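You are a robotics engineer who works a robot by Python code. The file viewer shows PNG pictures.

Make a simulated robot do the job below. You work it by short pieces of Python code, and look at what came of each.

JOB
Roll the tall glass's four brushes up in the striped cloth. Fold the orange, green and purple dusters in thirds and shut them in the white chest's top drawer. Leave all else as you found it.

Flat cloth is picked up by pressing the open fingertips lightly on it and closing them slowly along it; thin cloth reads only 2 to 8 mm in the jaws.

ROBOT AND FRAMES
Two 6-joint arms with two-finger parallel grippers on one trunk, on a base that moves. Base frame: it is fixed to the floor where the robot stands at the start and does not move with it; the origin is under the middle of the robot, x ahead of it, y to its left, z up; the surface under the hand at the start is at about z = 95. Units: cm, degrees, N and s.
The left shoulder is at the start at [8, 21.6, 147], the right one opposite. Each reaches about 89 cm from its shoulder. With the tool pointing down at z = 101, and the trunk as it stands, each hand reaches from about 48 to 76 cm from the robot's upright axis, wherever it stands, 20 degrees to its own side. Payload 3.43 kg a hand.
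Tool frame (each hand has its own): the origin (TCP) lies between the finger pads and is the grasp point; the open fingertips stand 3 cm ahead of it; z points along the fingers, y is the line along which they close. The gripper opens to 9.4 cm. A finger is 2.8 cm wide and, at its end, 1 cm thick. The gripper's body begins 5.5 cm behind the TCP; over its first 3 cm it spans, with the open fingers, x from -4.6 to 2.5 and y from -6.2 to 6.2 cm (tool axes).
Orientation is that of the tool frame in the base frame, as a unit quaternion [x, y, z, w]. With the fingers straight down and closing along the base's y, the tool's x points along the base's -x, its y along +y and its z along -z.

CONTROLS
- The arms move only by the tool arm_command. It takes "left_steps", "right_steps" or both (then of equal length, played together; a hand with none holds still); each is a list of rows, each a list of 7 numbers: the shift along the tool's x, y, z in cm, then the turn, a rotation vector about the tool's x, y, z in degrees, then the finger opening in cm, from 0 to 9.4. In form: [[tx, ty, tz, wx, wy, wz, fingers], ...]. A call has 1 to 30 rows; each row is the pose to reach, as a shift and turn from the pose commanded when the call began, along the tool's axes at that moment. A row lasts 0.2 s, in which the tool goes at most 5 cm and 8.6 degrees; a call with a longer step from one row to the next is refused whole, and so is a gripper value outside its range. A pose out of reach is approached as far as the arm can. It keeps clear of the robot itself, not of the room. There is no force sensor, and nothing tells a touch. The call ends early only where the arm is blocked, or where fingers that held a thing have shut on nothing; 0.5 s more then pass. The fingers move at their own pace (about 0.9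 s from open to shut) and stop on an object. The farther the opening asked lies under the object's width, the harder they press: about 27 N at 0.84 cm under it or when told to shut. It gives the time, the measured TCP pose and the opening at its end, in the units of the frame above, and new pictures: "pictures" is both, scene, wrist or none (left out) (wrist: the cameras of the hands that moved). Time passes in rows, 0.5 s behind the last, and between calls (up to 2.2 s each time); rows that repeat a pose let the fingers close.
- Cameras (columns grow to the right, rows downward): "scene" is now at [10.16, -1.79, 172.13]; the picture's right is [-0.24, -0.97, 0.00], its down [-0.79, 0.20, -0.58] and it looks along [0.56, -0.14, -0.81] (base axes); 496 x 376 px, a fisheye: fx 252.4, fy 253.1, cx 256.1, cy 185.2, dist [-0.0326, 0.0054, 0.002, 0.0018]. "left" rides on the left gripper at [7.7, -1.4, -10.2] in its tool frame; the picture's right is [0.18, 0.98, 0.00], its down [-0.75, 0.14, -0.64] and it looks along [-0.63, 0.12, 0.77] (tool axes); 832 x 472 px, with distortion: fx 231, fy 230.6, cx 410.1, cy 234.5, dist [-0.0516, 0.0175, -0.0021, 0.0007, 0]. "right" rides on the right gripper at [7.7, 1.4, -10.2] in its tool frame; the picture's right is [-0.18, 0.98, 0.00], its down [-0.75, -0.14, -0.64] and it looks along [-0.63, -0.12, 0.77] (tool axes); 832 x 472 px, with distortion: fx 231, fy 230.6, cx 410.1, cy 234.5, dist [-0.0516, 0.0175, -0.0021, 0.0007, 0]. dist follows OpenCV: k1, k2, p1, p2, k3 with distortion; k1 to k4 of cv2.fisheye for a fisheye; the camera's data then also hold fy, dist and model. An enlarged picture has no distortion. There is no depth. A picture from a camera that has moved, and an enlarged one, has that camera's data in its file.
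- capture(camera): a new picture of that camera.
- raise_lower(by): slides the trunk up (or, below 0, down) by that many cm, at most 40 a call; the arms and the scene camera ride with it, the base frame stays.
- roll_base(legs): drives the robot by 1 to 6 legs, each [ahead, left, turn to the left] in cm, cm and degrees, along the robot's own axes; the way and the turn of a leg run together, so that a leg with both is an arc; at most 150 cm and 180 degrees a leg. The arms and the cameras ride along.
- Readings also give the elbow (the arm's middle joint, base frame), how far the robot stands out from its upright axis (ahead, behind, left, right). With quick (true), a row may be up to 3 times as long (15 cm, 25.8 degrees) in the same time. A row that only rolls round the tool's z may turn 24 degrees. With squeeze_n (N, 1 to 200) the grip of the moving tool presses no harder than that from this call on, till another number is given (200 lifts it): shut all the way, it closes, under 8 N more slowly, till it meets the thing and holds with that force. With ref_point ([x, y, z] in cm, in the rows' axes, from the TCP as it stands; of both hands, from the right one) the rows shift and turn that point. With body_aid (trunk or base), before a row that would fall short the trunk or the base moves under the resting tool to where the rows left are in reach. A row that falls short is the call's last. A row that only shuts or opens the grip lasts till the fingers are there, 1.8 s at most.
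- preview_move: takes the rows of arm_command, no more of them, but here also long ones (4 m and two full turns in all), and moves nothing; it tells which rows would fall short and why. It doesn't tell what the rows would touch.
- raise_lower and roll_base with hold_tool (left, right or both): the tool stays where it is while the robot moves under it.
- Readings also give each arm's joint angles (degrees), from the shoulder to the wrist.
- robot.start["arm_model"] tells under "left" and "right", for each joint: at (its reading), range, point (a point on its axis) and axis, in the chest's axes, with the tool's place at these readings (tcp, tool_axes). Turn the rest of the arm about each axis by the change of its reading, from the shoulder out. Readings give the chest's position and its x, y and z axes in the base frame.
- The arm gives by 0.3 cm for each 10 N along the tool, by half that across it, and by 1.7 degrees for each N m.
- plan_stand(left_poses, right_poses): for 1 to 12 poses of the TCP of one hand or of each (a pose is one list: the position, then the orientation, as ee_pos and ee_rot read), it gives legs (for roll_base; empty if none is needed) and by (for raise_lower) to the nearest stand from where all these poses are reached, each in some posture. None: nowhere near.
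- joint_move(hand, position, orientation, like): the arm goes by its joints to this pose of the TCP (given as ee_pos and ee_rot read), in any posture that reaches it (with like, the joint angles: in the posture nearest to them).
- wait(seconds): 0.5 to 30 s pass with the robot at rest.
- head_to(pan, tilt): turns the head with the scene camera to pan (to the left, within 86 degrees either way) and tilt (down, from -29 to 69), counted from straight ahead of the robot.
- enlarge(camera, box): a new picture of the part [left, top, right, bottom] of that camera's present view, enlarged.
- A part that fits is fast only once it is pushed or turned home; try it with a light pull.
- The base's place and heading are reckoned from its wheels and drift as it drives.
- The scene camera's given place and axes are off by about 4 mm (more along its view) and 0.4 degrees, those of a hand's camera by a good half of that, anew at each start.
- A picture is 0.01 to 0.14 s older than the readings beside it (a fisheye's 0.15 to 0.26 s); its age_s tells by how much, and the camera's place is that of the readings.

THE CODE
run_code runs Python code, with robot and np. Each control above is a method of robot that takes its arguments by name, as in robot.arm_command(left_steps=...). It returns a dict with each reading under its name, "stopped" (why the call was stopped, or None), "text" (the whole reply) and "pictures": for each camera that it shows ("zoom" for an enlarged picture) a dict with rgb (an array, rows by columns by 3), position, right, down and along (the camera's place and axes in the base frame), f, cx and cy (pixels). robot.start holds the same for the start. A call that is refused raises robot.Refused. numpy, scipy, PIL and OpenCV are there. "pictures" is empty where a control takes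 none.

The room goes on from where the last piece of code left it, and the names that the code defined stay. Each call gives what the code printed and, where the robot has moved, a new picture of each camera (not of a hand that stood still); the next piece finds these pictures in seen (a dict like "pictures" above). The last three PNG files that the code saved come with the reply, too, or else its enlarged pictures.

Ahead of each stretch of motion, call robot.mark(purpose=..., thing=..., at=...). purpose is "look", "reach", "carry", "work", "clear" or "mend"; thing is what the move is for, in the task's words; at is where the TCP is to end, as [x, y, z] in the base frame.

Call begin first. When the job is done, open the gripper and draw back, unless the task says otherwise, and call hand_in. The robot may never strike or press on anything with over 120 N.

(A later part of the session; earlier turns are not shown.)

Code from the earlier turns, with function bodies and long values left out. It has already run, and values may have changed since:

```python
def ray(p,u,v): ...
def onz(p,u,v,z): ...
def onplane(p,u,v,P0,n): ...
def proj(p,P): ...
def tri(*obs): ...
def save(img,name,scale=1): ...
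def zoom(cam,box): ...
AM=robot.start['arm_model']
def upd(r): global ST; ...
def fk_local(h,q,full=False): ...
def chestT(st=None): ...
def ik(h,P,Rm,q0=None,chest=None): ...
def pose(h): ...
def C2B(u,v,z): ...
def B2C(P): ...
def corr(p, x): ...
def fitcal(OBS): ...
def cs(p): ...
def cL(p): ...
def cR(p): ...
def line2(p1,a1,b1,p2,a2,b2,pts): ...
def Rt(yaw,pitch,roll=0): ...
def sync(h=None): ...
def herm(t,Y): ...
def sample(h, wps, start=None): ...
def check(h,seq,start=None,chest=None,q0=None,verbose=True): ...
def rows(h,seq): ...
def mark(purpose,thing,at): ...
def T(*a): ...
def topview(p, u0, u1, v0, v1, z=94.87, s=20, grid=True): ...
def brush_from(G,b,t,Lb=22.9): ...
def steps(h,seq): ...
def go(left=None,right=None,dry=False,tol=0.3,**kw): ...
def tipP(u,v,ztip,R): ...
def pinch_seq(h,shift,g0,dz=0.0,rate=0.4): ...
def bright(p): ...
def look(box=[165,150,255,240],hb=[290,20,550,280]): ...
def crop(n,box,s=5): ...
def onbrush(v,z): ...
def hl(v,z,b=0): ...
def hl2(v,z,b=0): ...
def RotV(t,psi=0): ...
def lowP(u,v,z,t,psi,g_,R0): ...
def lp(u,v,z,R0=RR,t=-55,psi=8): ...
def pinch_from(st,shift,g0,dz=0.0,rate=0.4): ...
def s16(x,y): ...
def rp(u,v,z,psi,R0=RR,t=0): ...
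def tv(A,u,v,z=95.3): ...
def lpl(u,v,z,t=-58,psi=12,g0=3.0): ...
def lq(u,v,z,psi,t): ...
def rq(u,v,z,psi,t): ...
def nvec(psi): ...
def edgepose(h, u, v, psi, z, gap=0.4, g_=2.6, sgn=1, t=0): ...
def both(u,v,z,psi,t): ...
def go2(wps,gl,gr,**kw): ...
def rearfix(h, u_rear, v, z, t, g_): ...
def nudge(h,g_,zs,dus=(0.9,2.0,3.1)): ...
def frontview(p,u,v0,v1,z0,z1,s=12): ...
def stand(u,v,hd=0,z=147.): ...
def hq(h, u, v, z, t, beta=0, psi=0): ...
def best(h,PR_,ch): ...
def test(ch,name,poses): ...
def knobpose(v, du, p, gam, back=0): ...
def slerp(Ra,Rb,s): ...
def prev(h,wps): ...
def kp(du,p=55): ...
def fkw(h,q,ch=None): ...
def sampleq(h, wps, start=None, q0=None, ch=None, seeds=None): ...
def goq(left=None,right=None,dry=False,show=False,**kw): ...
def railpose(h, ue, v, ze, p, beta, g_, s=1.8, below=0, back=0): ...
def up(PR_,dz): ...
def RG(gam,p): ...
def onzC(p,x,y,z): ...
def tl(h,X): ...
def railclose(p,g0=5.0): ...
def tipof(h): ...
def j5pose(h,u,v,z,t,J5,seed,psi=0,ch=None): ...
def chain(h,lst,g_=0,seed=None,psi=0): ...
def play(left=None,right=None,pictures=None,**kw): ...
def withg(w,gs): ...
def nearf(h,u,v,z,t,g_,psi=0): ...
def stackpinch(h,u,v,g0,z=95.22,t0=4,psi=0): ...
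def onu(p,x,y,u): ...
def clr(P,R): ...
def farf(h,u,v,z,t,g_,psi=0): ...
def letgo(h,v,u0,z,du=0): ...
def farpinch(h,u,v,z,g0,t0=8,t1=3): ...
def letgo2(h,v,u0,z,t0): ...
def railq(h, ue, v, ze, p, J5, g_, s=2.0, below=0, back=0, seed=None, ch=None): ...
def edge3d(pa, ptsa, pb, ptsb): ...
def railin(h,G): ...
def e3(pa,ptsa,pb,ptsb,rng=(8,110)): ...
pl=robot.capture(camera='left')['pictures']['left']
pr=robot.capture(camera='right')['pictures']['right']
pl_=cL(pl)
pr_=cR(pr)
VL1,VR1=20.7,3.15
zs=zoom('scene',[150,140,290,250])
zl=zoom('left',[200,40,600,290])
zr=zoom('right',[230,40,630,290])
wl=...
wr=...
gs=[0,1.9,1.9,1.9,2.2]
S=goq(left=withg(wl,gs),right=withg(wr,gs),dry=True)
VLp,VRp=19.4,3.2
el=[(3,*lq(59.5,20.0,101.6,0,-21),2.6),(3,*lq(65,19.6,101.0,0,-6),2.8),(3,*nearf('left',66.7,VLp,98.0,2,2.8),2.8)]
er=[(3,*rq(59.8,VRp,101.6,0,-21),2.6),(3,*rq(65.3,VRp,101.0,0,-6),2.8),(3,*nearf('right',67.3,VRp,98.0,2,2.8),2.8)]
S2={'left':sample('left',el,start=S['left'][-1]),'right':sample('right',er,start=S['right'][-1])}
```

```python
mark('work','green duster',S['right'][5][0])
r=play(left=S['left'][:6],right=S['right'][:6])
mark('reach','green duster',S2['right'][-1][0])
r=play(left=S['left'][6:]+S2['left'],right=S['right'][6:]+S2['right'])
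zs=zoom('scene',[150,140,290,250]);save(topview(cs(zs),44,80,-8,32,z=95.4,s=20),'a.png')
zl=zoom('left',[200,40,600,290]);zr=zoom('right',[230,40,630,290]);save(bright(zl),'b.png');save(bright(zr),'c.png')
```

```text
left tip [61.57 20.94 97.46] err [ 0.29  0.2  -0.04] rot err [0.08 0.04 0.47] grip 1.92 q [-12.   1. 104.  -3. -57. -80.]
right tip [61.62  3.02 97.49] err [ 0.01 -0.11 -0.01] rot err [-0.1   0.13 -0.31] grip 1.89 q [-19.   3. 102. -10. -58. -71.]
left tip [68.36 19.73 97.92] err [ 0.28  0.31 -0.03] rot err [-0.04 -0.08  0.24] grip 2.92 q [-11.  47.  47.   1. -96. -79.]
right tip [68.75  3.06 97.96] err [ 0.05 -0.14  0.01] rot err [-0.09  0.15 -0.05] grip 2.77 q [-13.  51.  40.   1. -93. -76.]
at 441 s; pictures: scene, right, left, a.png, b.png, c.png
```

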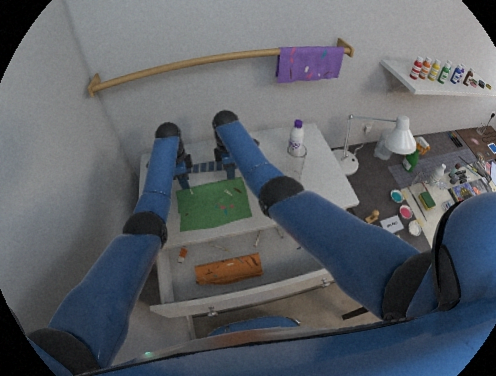

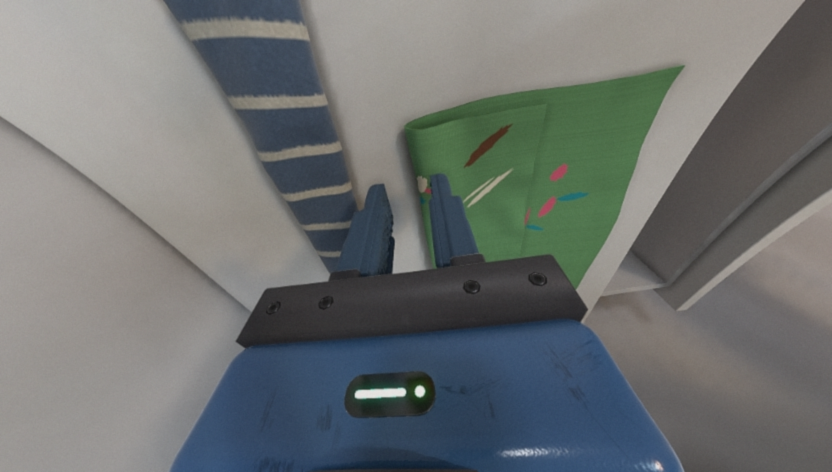

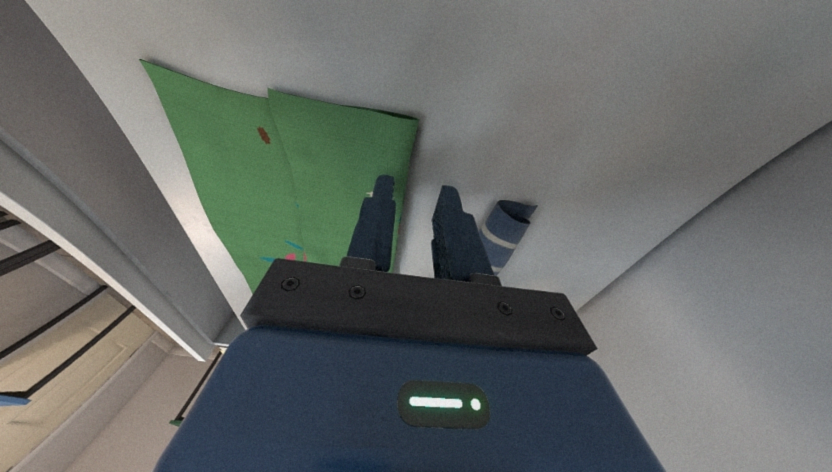

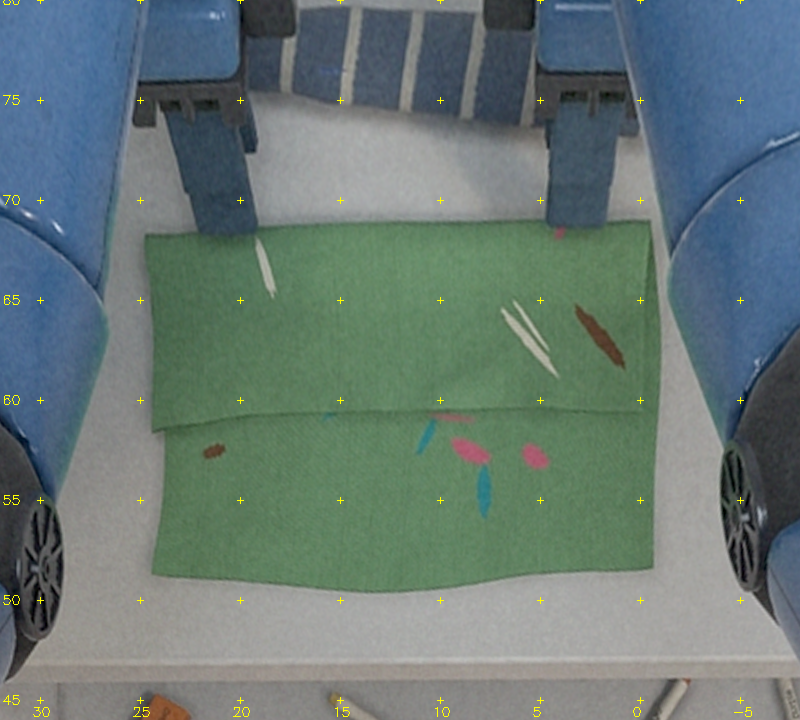

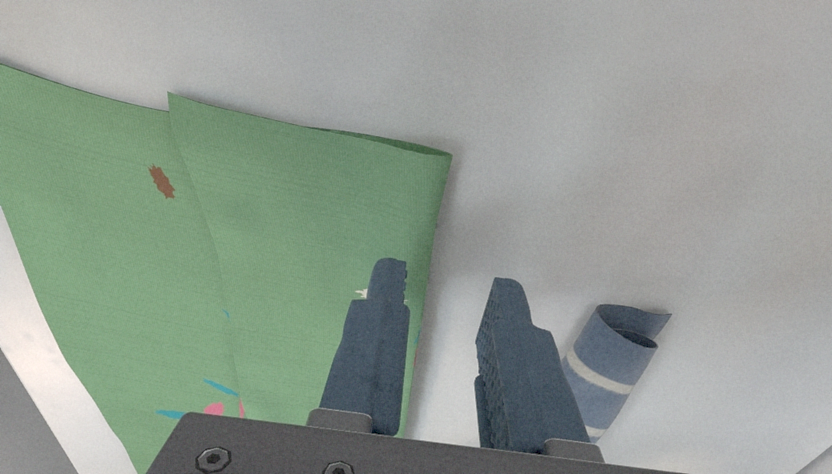

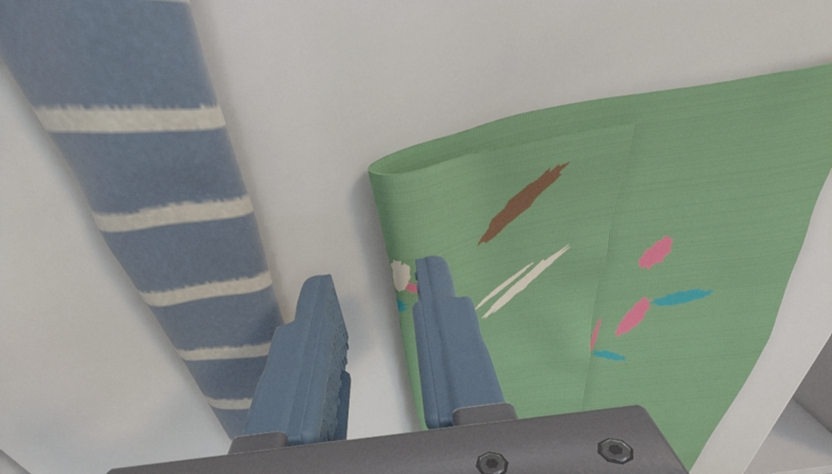

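```python
zs_=cs(zs);zl_=cL(zl);zr_=cR(zr)
def sp(u,v,z=95.4): return proj(zs_,C2B(u,v,z)[None])[0]
print('left end',T((zs_,*sp(68.25,24.7)),(zl_,452,155)))
print('right end',T((zs_,*sp(68.95,-0.5)),(zr_,370,170)))
print('left flap corner',T((zs_,*sp(58.4,24.4)),(zl_,168,92)))
for z in (95.4,95.8):
    print(z,[onzC(zl_,x,y,z).round(2) for x,y in [(452,155),(438,230),(425,300),(415,370)]])
    print(z,[onzC(zr_,x,y,z).round(2) for x,y in [(370,170),(385,250),(400,335),(413,420)]])
```

```text
left end (array([67.79, 24.28, 96.28]), [0.3, 0.3])
right end (array([68.26, -0.59, 96.13]), [0.21, 0.21])
left flap corner (array([58.62, 24.11, 95.27]), [0.35, 0.35])
95.4 [array([68.  , 23.81, 95.4 ]), array([68.04, 21.15, 95.4 ]), array([68.09, 18.03, 95.4 ]), array([68.29, 14.02, 95.4 ])]
95.4 [array([68.19, -0.59, 95.4 ]), array([68.19,  2.45, 95.4 ]), array([68.24,  6.7 , 95.4 ]), array([68.42, 12.58, 95.4 ])]
95.8 [array([67.98, 23.9 , 95.8 ]), array([68.02, 21.32, 95.8 ]), array([68.07, 18.27, 95.8 ]), array([68.27, 14.37, 95.8 ])]
95.8 [array([68.17, -0.7 , 95.8 ]), array([68.18,  2.27, 95.8 ]), array([68.23,  6.41, 95.8 ]), array([68.4 , 12.14, 95.8 ])]
at 441 s; pictures: none, as the robot has not moved
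```

```python
uL,uR=65.7,66.1;VLp,VRp=19.3,3.2
sl=sample('left',[(2,*nearf('left',uL+0.1,VLp,96.7,2.4,2.8),2.8),(3,*nearf('left',uL,VLp,95.3,2.4,2.8),2.8)])+stackpinch('left',uL,VLp,2.8,z=95.14)
sr=sample('right',[(2,*nearf('right',uR+0.1,VRp,96.7,2.4,2.8),2.8),(3,*nearf('right',uR,VRp,95.3,2.4,2.8),2.8)])+stackpinch('right',uR,VRp,2.8,z=95.14)
print(steps('left',sl),steps('right',sr))
mark('reach','green duster',sr[-1][0])
r=play(left=sl,right=sr)
zs=zoom('scene',[150,140,290,250]);save(topview(cs(zs),44,80,-8,32,z=95.4,s=20),'a.png')
zl=zoom('left',[300,80,520,250]);zr=zoom('right',[300,80,520,250]);save(bright(zl),'b.png');save(bright(zr),'c.png')
```

```text
(np.float64(0.9163279535562155), np.float64(0.9599999999999997)) (np.float64(0.9688189158854859), np.float64(0.96))
left tip [66.6  19.62 95.2 ] err [0.27 0.28 0.06] rot err [ 0.51 -0.05  0.34] grip 0.22 q [-11.  41.  53.   0. -94. -78.]
right tip [66.8   3.07 95.36] err [ 0.03 -0.12  0.22] rot err [-0.28 -0.2  -0.24] grip 0.22 q [-14.  43.  50.   1. -93. -76.]
at 444 s; pictures: scene, right, left, a.png, b.png, c.png
```

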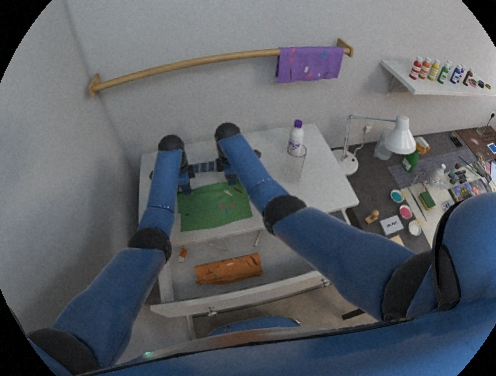

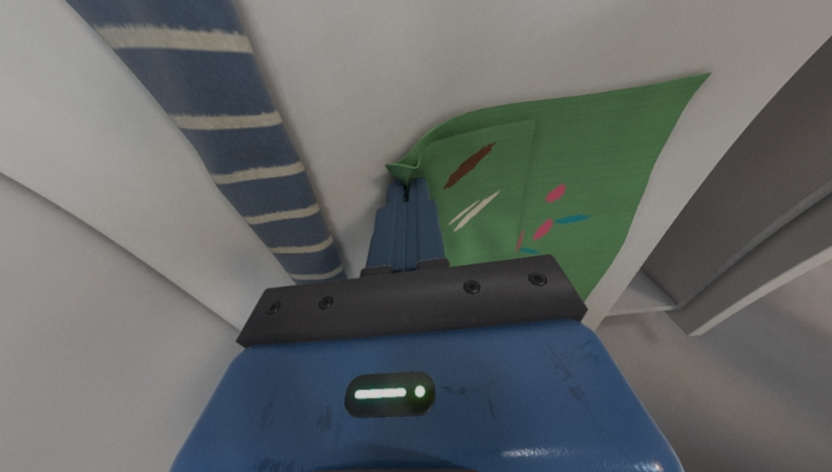

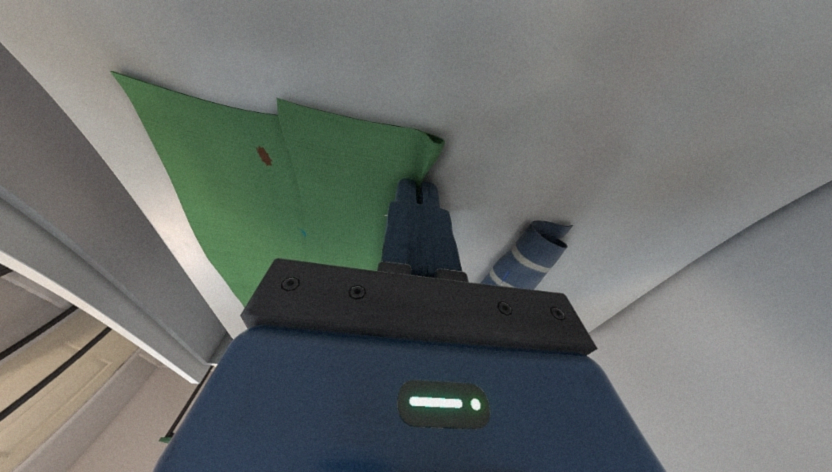

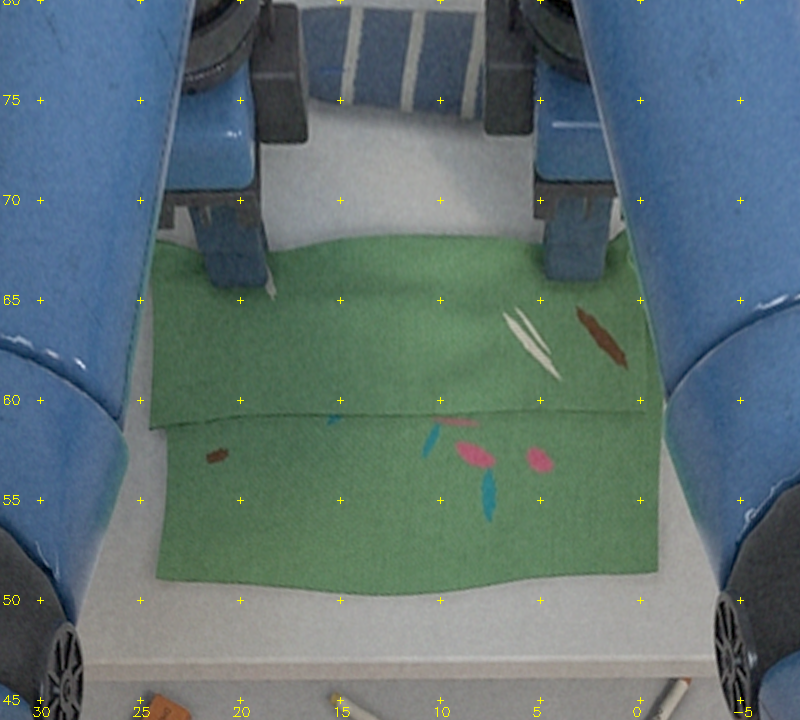

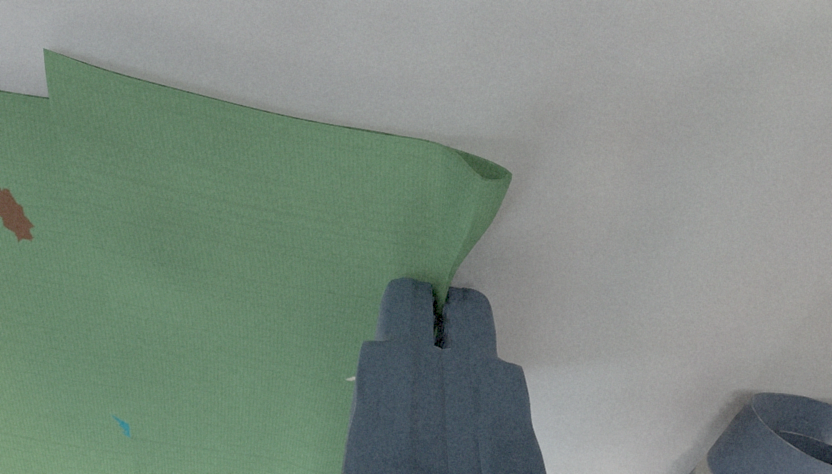

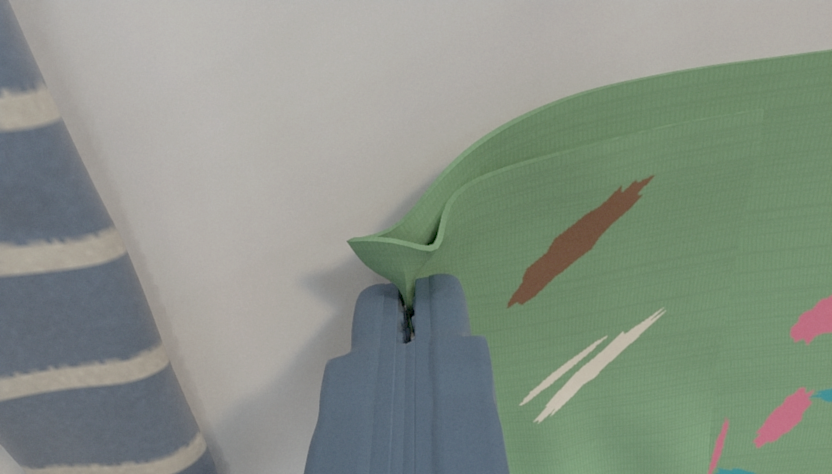

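```python
tL,tR=tipof('left'),tipof('right');print(tL,tR)
VL2=tL[1]+0.1;VR2=tR[1]-0.05
path=[(2,65.8,98.0,-4),(3,62.0,104.5,-16),(4,53.5,111.5,-34),(4,42.5,110.5,-38),(3,38.0,103.5,-28),(3,37.0,96.3,-16)]
wl=[(n,*lq(u-0.25,VL2,z,0,t),0) for n,u,z,t in path];wr=[(n,*rq(u,VR2,z,0,t),0) for n,u,z,t in path]
go(left=wl,right=wr,dry=True)
print([clr(p,r_) for p,r_,_ in sample('right',wr)][-6:])
```

```text
[66.35 19.3  95.14] [66.75  3.2  95.14]
left n 19 step 3.2 cm 5.4 deg, ik err 0.00, joint step 10 
   qmin [ -34.  -17.    0.   59.  -19. -107.  -78.] qmax [-12.  39.   0. 147.   1. -97. -63.] end [ -29.  -15.    0.  131.   -7. -101.  -64.] 
   elbow end [  6.  34. 109.] min z elbow/wrist 108.0 119.0
right n 19 step 3.2 cm 5.4 deg, ik err 0.00, joint step 11 
   qmin [ -40.  -13.    0.   55.  -22. -107.  -76.] qmax [-14.  41.   0. 144.   1. -95. -58.] end [ -34.  -13.    0.  128.   -8. -102.  -59.] 
   elbow end [  4. -14. 108.] min z elbow/wrist 108.0 119.0
[(np.float64(23.8), np.float64(19.8)), (np.float64(22.9), np.float64(17.7)), (np.float64(20.3), np.float64(15.7)), (np.float64(17.4), np.float64(13.5)), (np.float64(14.3), np.float64(11.3)), (np.float64(12.9), np.float64(10.3))]
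at 444 s; pictures: none, as the robot has not moved
```

```python
for u,z,ts in [(62,104.5,(-16,-22)),(54,111.3,(-34,-42,-48)),(43,110.5,(-34,-38,-44)),(44,109,(-34,-38,-42)),(38.5,103,(-24,-28,-32)),(37,96.3,(-16,-20))]:
    for t in ts:
        print(u,z,t,[(lambda a:(a[0][[3,5]].round().tolist(),round(a[1],2)))(ik(h,*f(u,v,z,0,t))) for h,f,v in (('left',lq,VL2),('right',rq,VR2))])
print(AM['left']['range'])
```

```text
62 104.5 -16 [([96.0, -106.0], 0.0), ([94.0, -105.0], 0.0)]
62 104.5 -22 [([101.0, -101.0], 0.0), ([99.0, -101.0], 0.0)]
54 111.3 -34 [([128.0, -105.0], 0.0), ([126.0, -105.0], 0.0)]
54 111.3 -42 [([131.0, -95.0], 0.0), ([129.0, -95.0], 0.0)]
54 111.3 -48 [([132.0, -87.0], 0.0), ([130.0, -87.0], 0.0)]
43 110.5 -34 [([145.0, -108.0], 0.0), ([142.0, -109.0], 0.0)]
43 110.5 -38 [([146.0, -102.0], 0.0), ([143.0, -104.0], 0.0)]
43 110.5 -44 [([146.0, -93.0], 0.0), ([144.0, -96.0], 0.0)]
44 109 -34 [([142.0, -105.0], 0.0), ([140.0, -105.0], 0.0)]
44 109 -38 [([143.0, -99.0], 0.0), ([140.0, -100.0], 0.0)]
44 109 -42 [([143.0, -93.0], 0.0), ([141.0, -95.0], 0.0)]
38.5 103 -24 [([140.0, -105.0], 0.0), ([138.0, -106.0], 0.0)]
38.5 103 -28 [([141.0, -100.0], 0.0), ([138.0, -101.0], 0.0)]
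38.5 103 -32 [([141.0, -94.0], 0.0), ([139.0, -97.0], 0.0)]
37 96.3 -16 [([130.0, -101.0], 0.0), ([128.0, -102.0], 0.0)]
37 96.3 -20 [([132.0, -96.0], 0.0), ([129.0, -97.0], 0.0)]
[[-107.0, 107.0], [-66.0, 124.0], [0.0, 0.0], [2.0, 147.0], [-164.0, 164.0], [-115.0, 115.0], [-172.0, 172.0]]
at 444 s; pictures: none, as the robot has not moved
```

```python
path=[(2,65.8,98.0,-4),(3,62.0,104.5,-17),(4,53.5,111.3,-36),(4,43.5,109.3,-38),(3,38.6,102.8,-27),(3,37.0,96.3,-17)]
wl=[(n,*lq(u-0.25,VL2,z,0,t),0) for n,u,z,t in path];wr=[(n,*rq(u,VR2,z,0,t),0) for n,u,z,t in path]
go(left=wl,right=wr,dry=True)
mark('carry','green duster',wr[-1][1])
r=go(left=wl,right=wr)
zs=zoom('scene',[170,200,330,320]);save(bright(zs),'a.png',1.6)
pl=robot.capture(camera='left')['pictures']['left'];pr=robot.capture(camera='right')['pictures']['right']
save(bright(pl),'b.png');save(bright(pr),'c.png')
```

```text
left n 19 step 3.1 cm 6.0 deg, ik err 0.00, joint step 11 
   qmin [ -32.  -16.    0.   59.  -18. -106.  -78.] qmax [-12.  39.   0. 144.   1. -97. -63.] end [ -29.  -16.    0.  131.   -7. -100.  -63.] 
   elbow end [  6.  34. 109.] min z elbow/wrist 108.0 119.0
right n 19 step 3.1 cm 6.0 deg, ik err 0.00, joint step 11 
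   qmin [ -38.  -13.    0.   55.  -21. -105.  -76.] qmax [-14.  41.   0. 142.   1. -95. -59.] end [ -34.  -13.    0.  129.   -9. -101.  -59.] 
   elbow end [  4. -15. 108.] min z elbow/wrist 108.0 119.0
left tip [37.01 19.53 96.19] err [ 0.27  0.11 -0.11] rot err [-0.1  -0.11  0.27] grip 0.22 q [-29. -16. 131.  -7. -99. -63.]
right tip [36.97  3.04 96.3 ] err [-0.03 -0.09  0.  ] rot err [-0.28  0.21 -0.3 ] grip 0.22 q [ -34.  -13.  129.   -9. -101.  -58.]
at 450 s; pictures: scene, right, left, a.png, b.png, c.png
```

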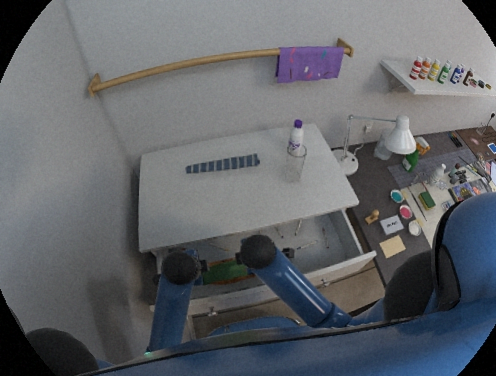

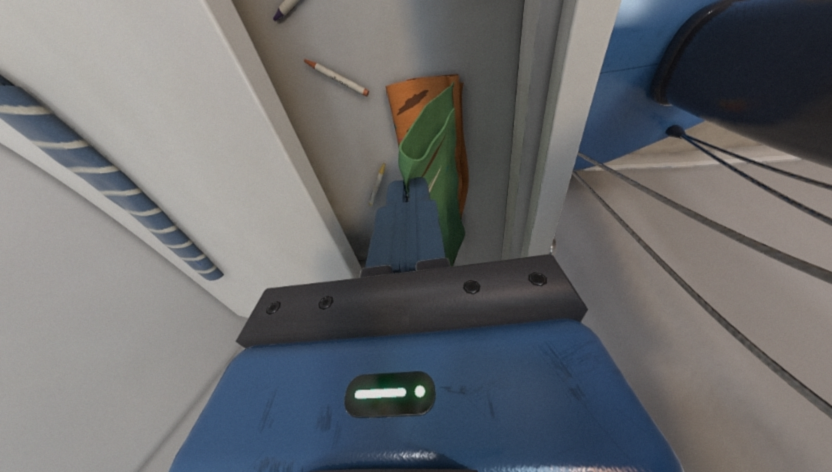

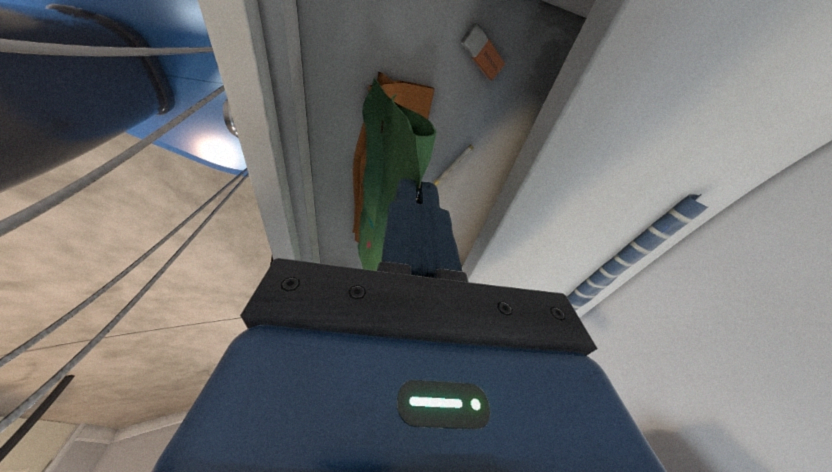

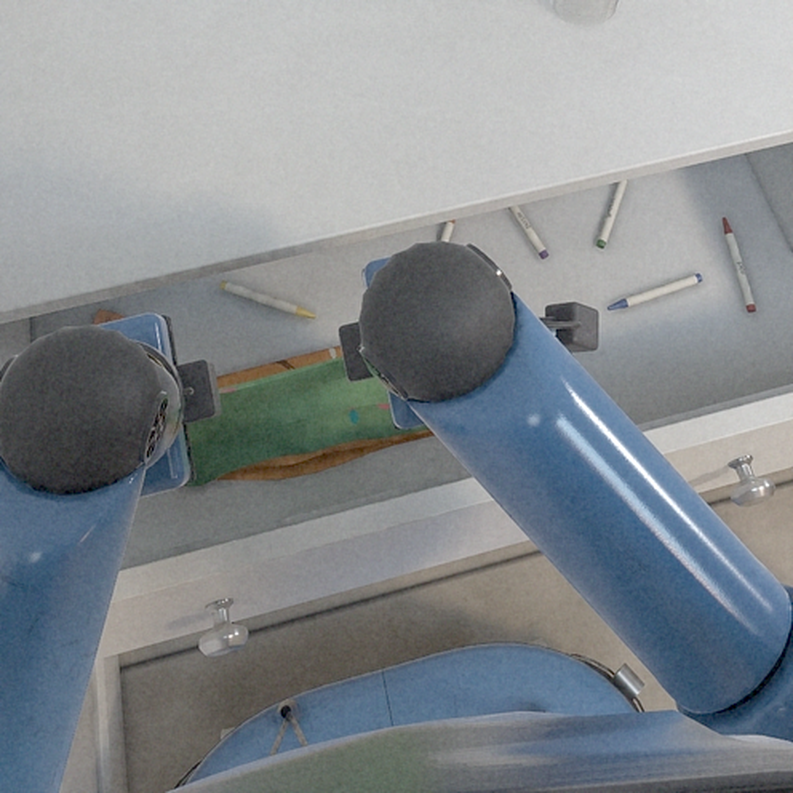

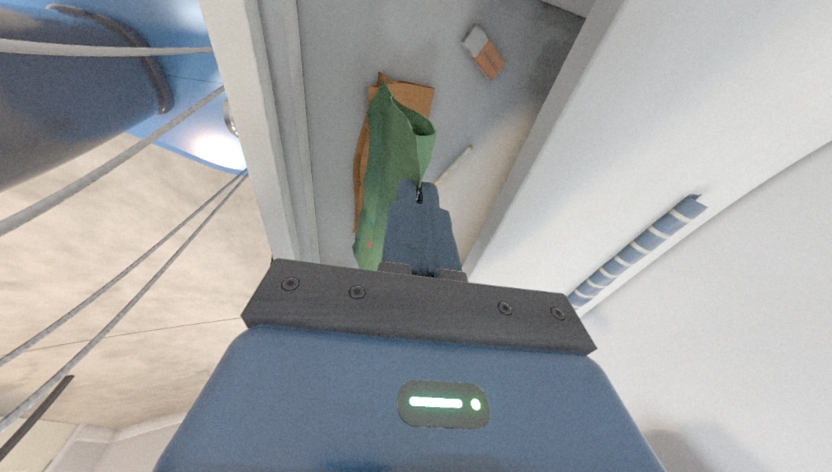

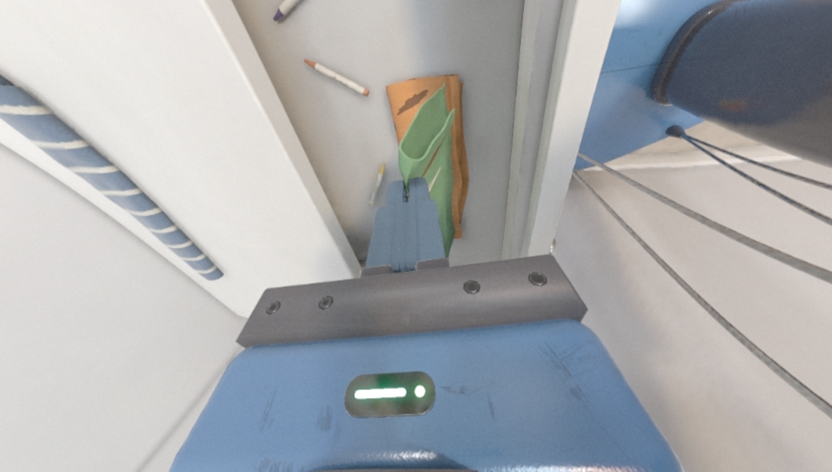

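```python
zl=zoom('left',[300,50,500,290]);zr=zoom('right',[330,50,530,290]);save(bright(zl),'b.png',2);save(bright(zr),'c.png',2)
print(zl['rgb'].shape)
zs=zoom('scene',[195,250,255,295]);save(bright(zs),'a.png',1.6)
```

```text
(474, 832, 3)
at 452 s; pictures: b.png, c.png, a.png
```

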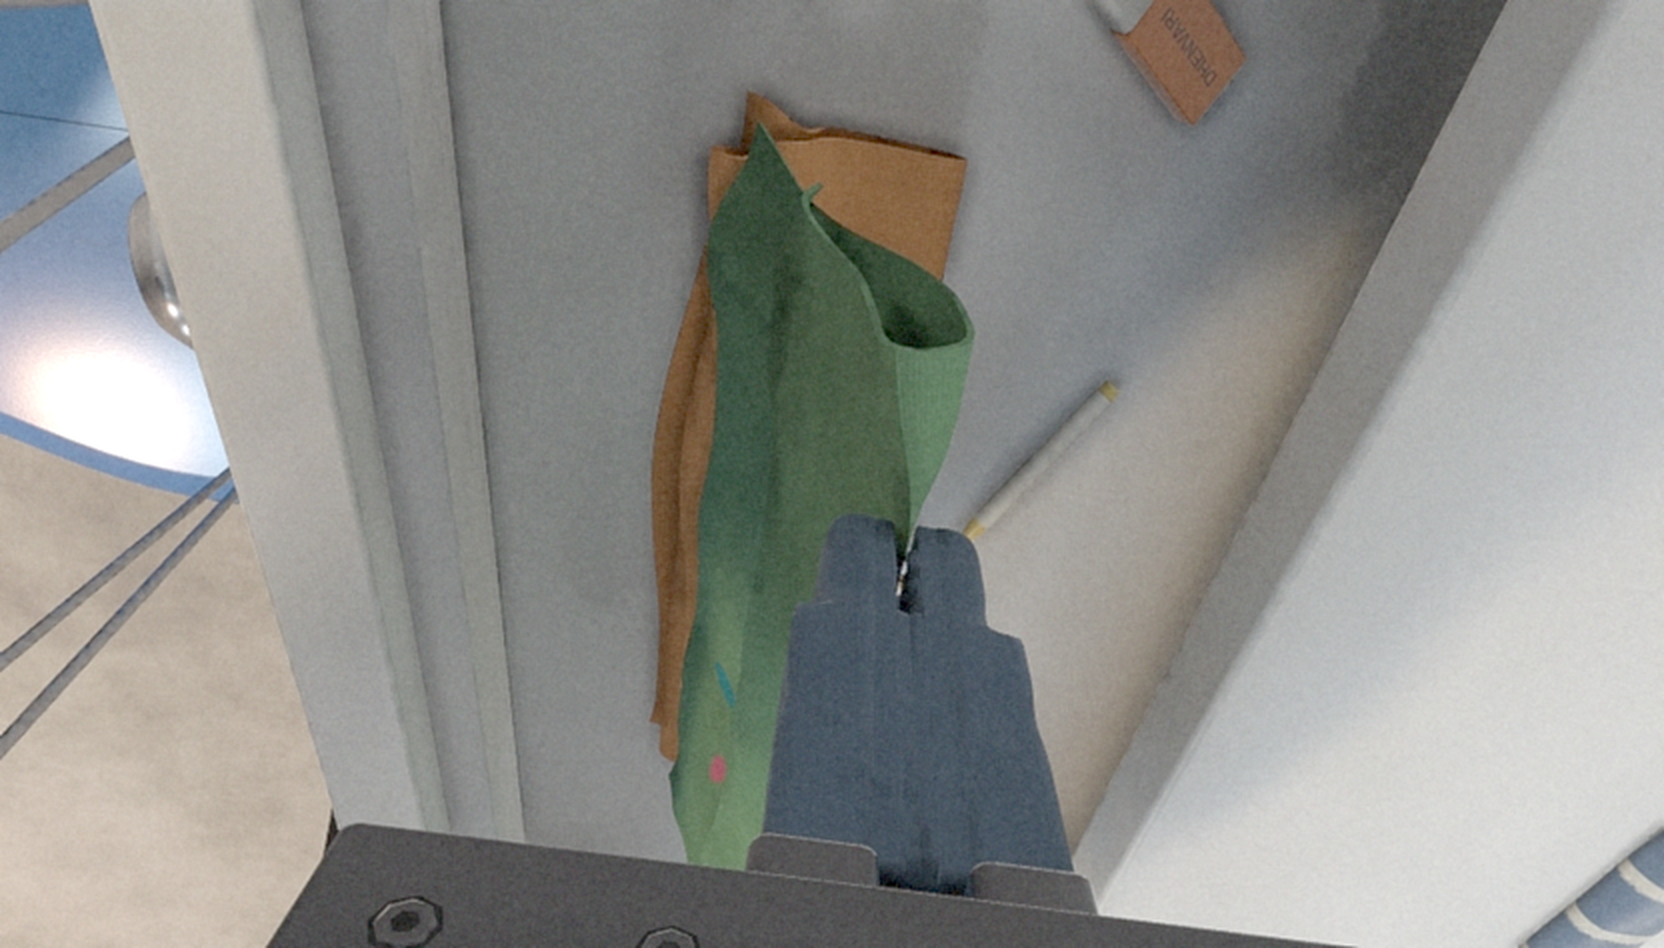

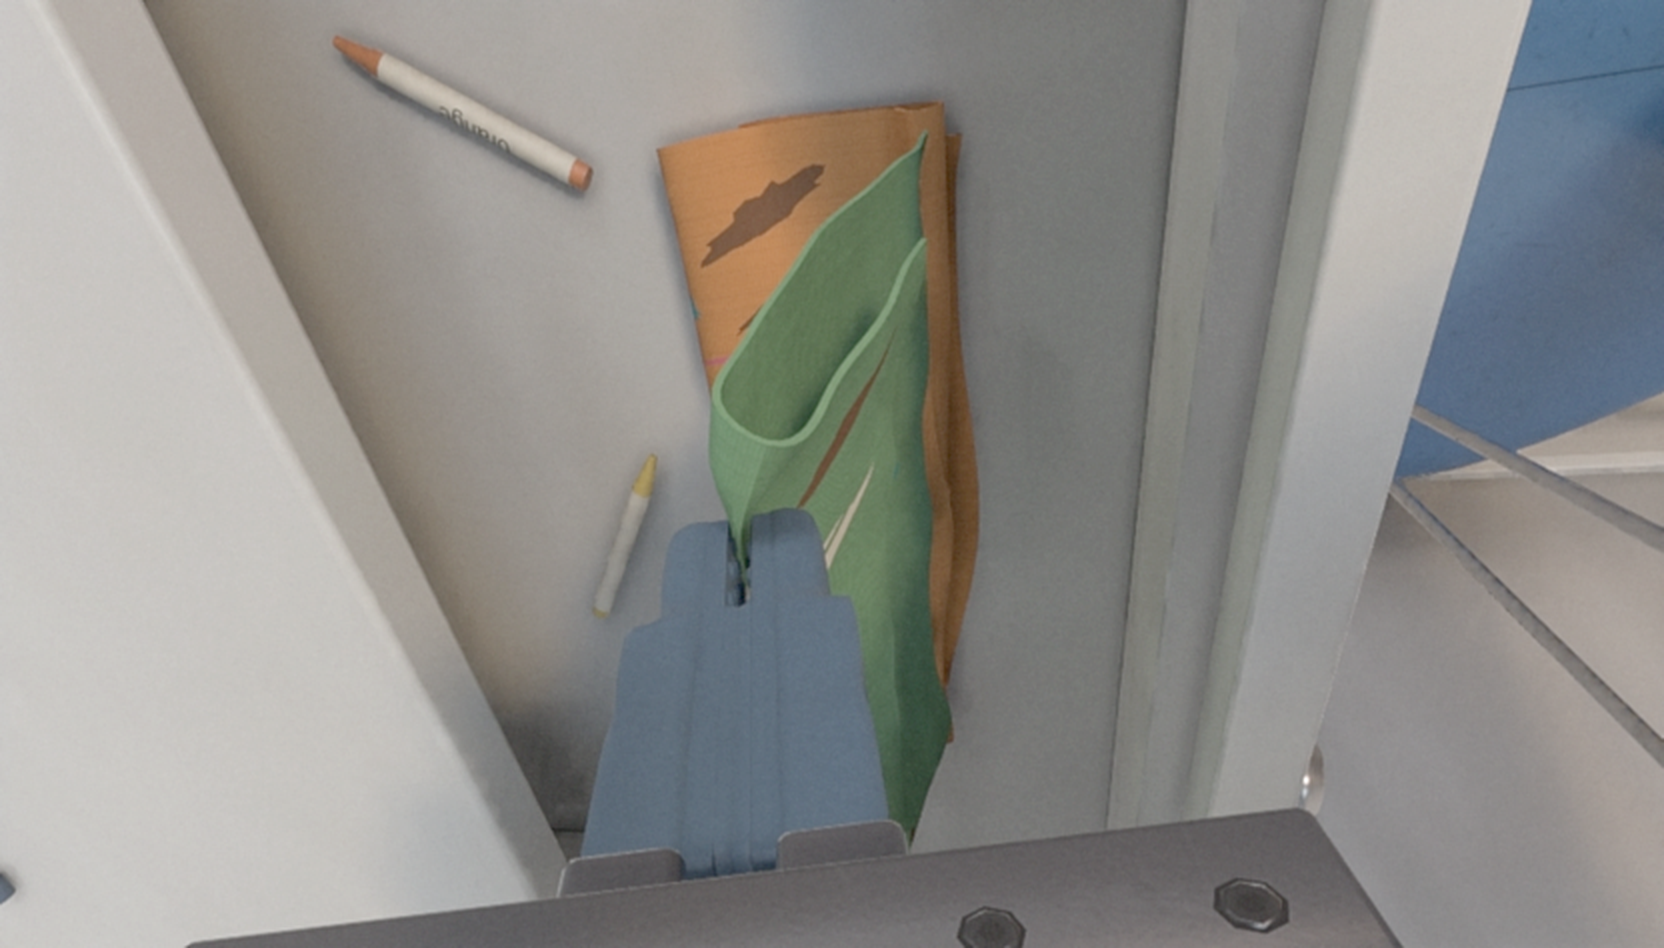

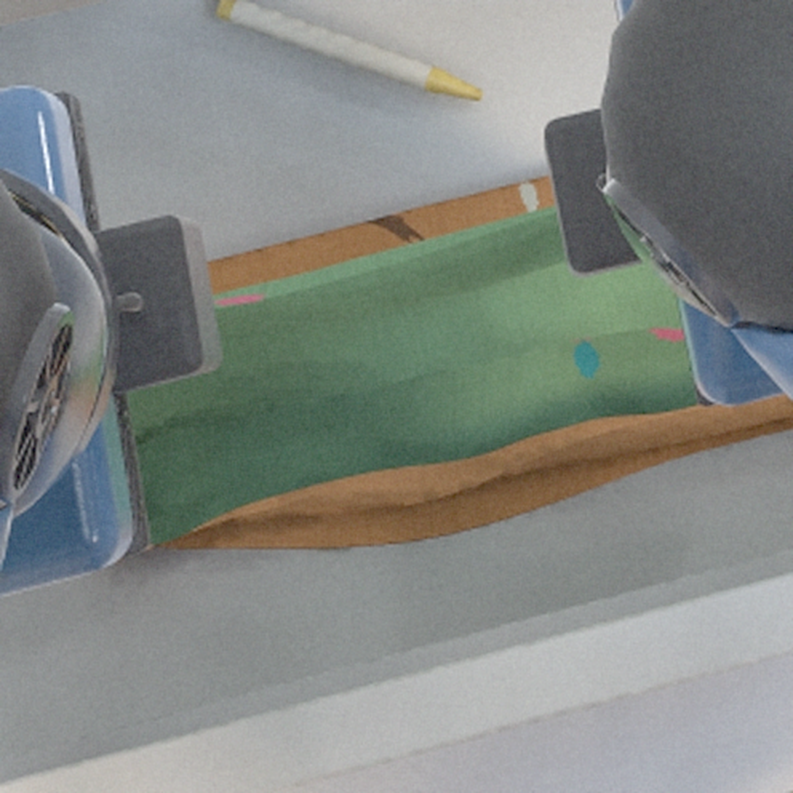

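```python
zs_=cs(zs);zl_=cL(zl);zr_=cR(zr)
pts=[(160,543),(230,510),(350,475),(470,462),(580,425),(695,405)]
e3(zs_,[(x/1.6,y/1.6) for x,y in pts],zl_,[(x/2,y/2) for x,y in [(760,123),(710,225),(715,320),(703,480),(695,600),(678,720),(670,770)]],(70,110))
print('orange corners',[onzC(zl_,x/2,y/2,77.8).round(1) for x,y in [(965,157),(712,148),(750,93),(652,480),(652,720)]],[onzC(zr_,x/2,y/2,77.8).round(1) for x,y in [(658,150),(943,103),(960,135),(978,480)]])
for z in (80,80.5,81): print(z,onzC(zl_,380,61.5,z).round(1),onzC(zr_,463,65,z).round(1))
```

```text
[36.54 20.76 78.93] 6.6
[37.38 18.83 77.48] 0.2
[37.54 15.22 77.43] 0.0
[38.56 11.89 72.04] 0.1
[38.    8.26 75.06] 0.0
[38.58  4.56 72.05] 0.1
orange corners [array([44.9, 23.3, 77.8]), array([37. , 22.4, 77.8]), array([38. , 23.9, 77.8]), array([35.6, 11.9, 77.8]), array([36. ,  0.3, 77.8])] [array([44.9, -1.2, 77.8]), array([36. , -1. , 77.8]), array([35.5, -0.2, 77.8]), array([35.3, 10.5, 77.8])]
80 [37.9 23.6 80. ] [36.1 -0.8 80. ]
80.5 [37.8 23.6 80.5] [36.1 -0.8 80.5]
81 [37.7 23.7 81. ] [36.  -0.9 81. ]
at 452 s; pictures: none, as the robot has not moved
```

```python
path=[(2,37.5,94.6,-18),(2,39.8,92.8,-22),(3,43.0,89.4,-29),(3,45.3,86.3,-35)]
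wl=[(n,*lq(u-0.25,VL2,z+0.1,0,t),0) for n,u,z,t in path];wr=[(n,*rq(u,VR2,z,0,t),0) for n,u,z,t in path]
print([clr(p,r_) for p,r_,_ in sample('right',wr)][-4:])
mark('work','green duster',wr[-1][1])
r=go(left=wl,right=wr)
zs=zoom('scene',[180,225,290,305]);save(topview(cs(zs),28,56,-10,32,z=78.1,s=20),'a.png')
zl=zoom('left',[220,50,530,280]);zr=zoom('right',[330,50,640,280]);save(bright(zl),'b.png');save(bright(zr),'c.png')
```

```text
[(np.float64(5.5), np.float64(4.9)), (np.float64(4.2), np.float64(4.7)), (np.float64(2.9), np.float64(4.2)), (np.float64(2.4), np.float64(4.0))]
left tip [45.34 19.59 86.31] err [ 0.3   0.15 -0.1 ] rot err [ 0.03 -0.1   0.49] grip 0.22 q [-27. -16. 107. -17. -60. -58.]
right tip [45.26  3.05 86.34] err [-0.04 -0.1   0.04] rot err [ 0.    0.21 -0.07] grip 0.22 q [-32. -14. 105. -19. -62. -54.]
at 454 s; pictures: scene, right, left, a.png, b.png, c.png
```

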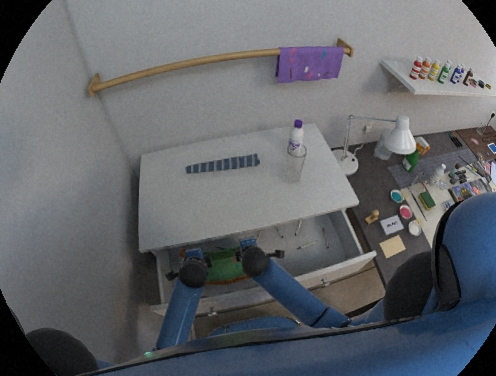

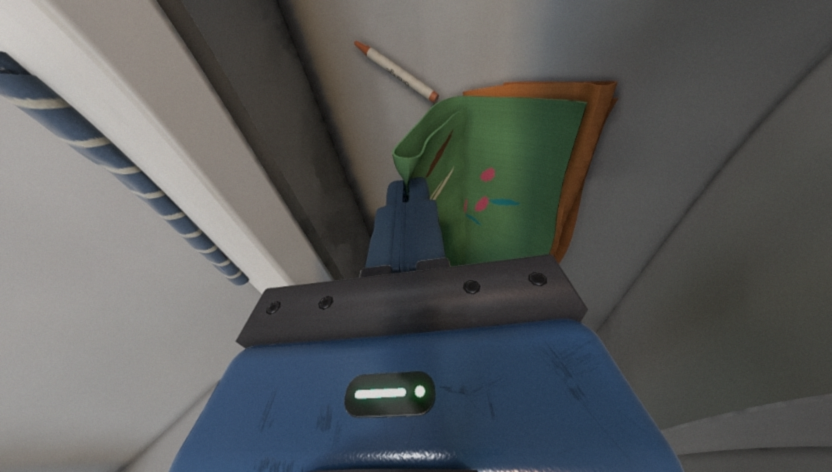

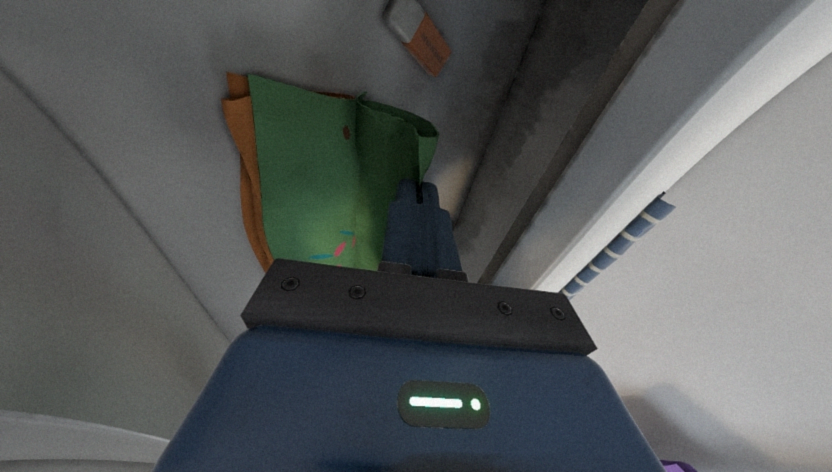

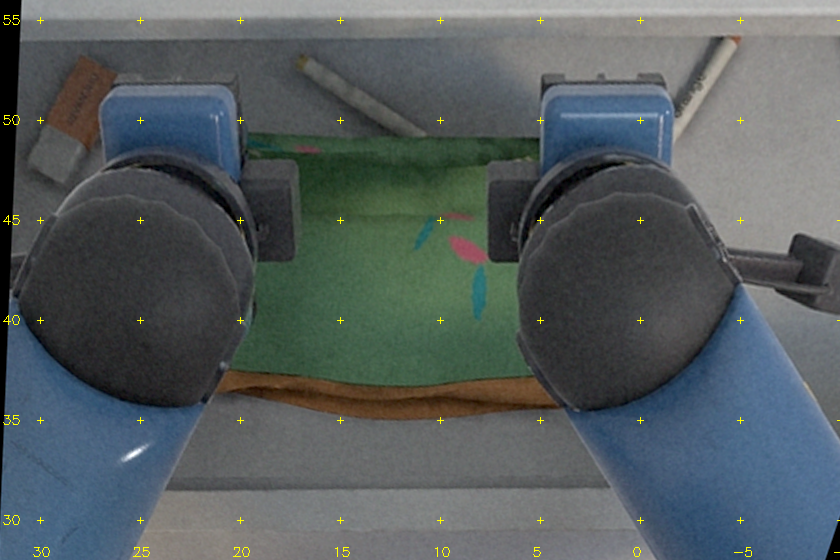

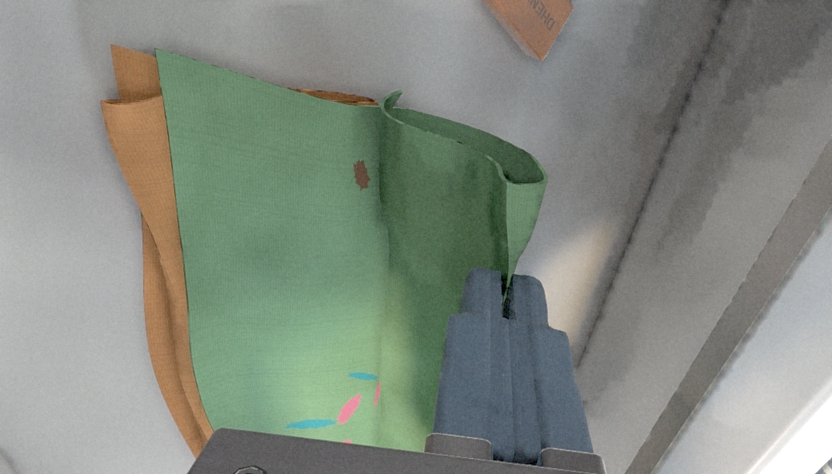

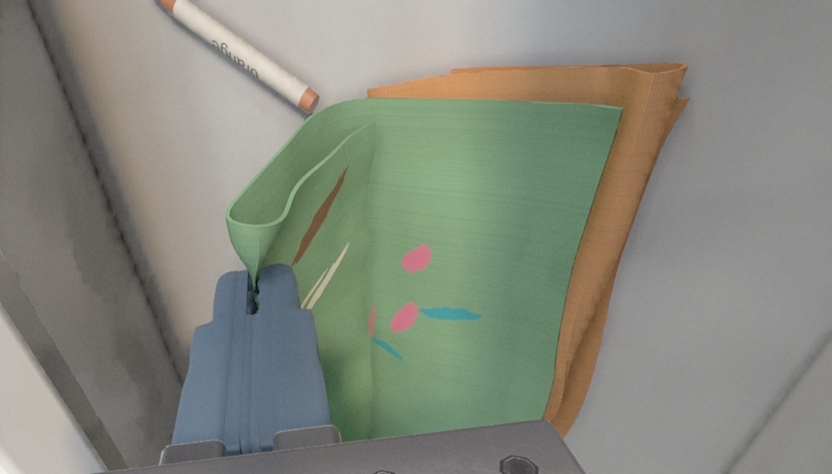

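```python
path=[(3,42.6,86.0,-24),(2,40.0,84.4,-13),(2,38.2,81.8,-5),(2,37.5,79.6,0)]
wl=[(n,*lq(u-0.1,VL2,z+0.1,0,t),0) for n,u,z,t in path];wr=[(n,*rq(u,VR2,z,0,t),0) for n,u,z,t in path]
print([clr(p,r_) for p,r_,_ in sample('right',wr)][-4:])
mark('work','green duster',wr[-1][1])
r=go(left=wl,right=wr)
zs=zoom('scene',[180,225,290,305]);save(topview(cs(zs),28,56,-10,32,z=78.6,s=20),'a.png')
zl=zoom('left',[310,60,570,260]);zr=zoom('right',[260,60,520,260]);save(bright(zl),'b.png');save(bright(zr),'c.png')
```

```text
[(np.float64(3.3), np.float64(1.7)), (np.float64(3.6), np.float64(1.3)), (np.float64(3.5), np.float64(1.2)), (np.float64(3.4), np.float64(1.3))]
left tip [37.7  19.63 79.62] err [ 0.29  0.2  -0.08] rot err [ 0.18 -0.36  0.34] grip 0.22 q [-22.  -7.  95.   1. -87. -68.]
right tip [37.46  3.06 79.69] err [-0.04 -0.08  0.09] rot err [-0.19  0.04 -0.07] grip 0.22 q [-27.  -5.  93.   1. -88. -63.]
at 457 s; pictures: scene, right, left, a.png, b.png, c.png
```

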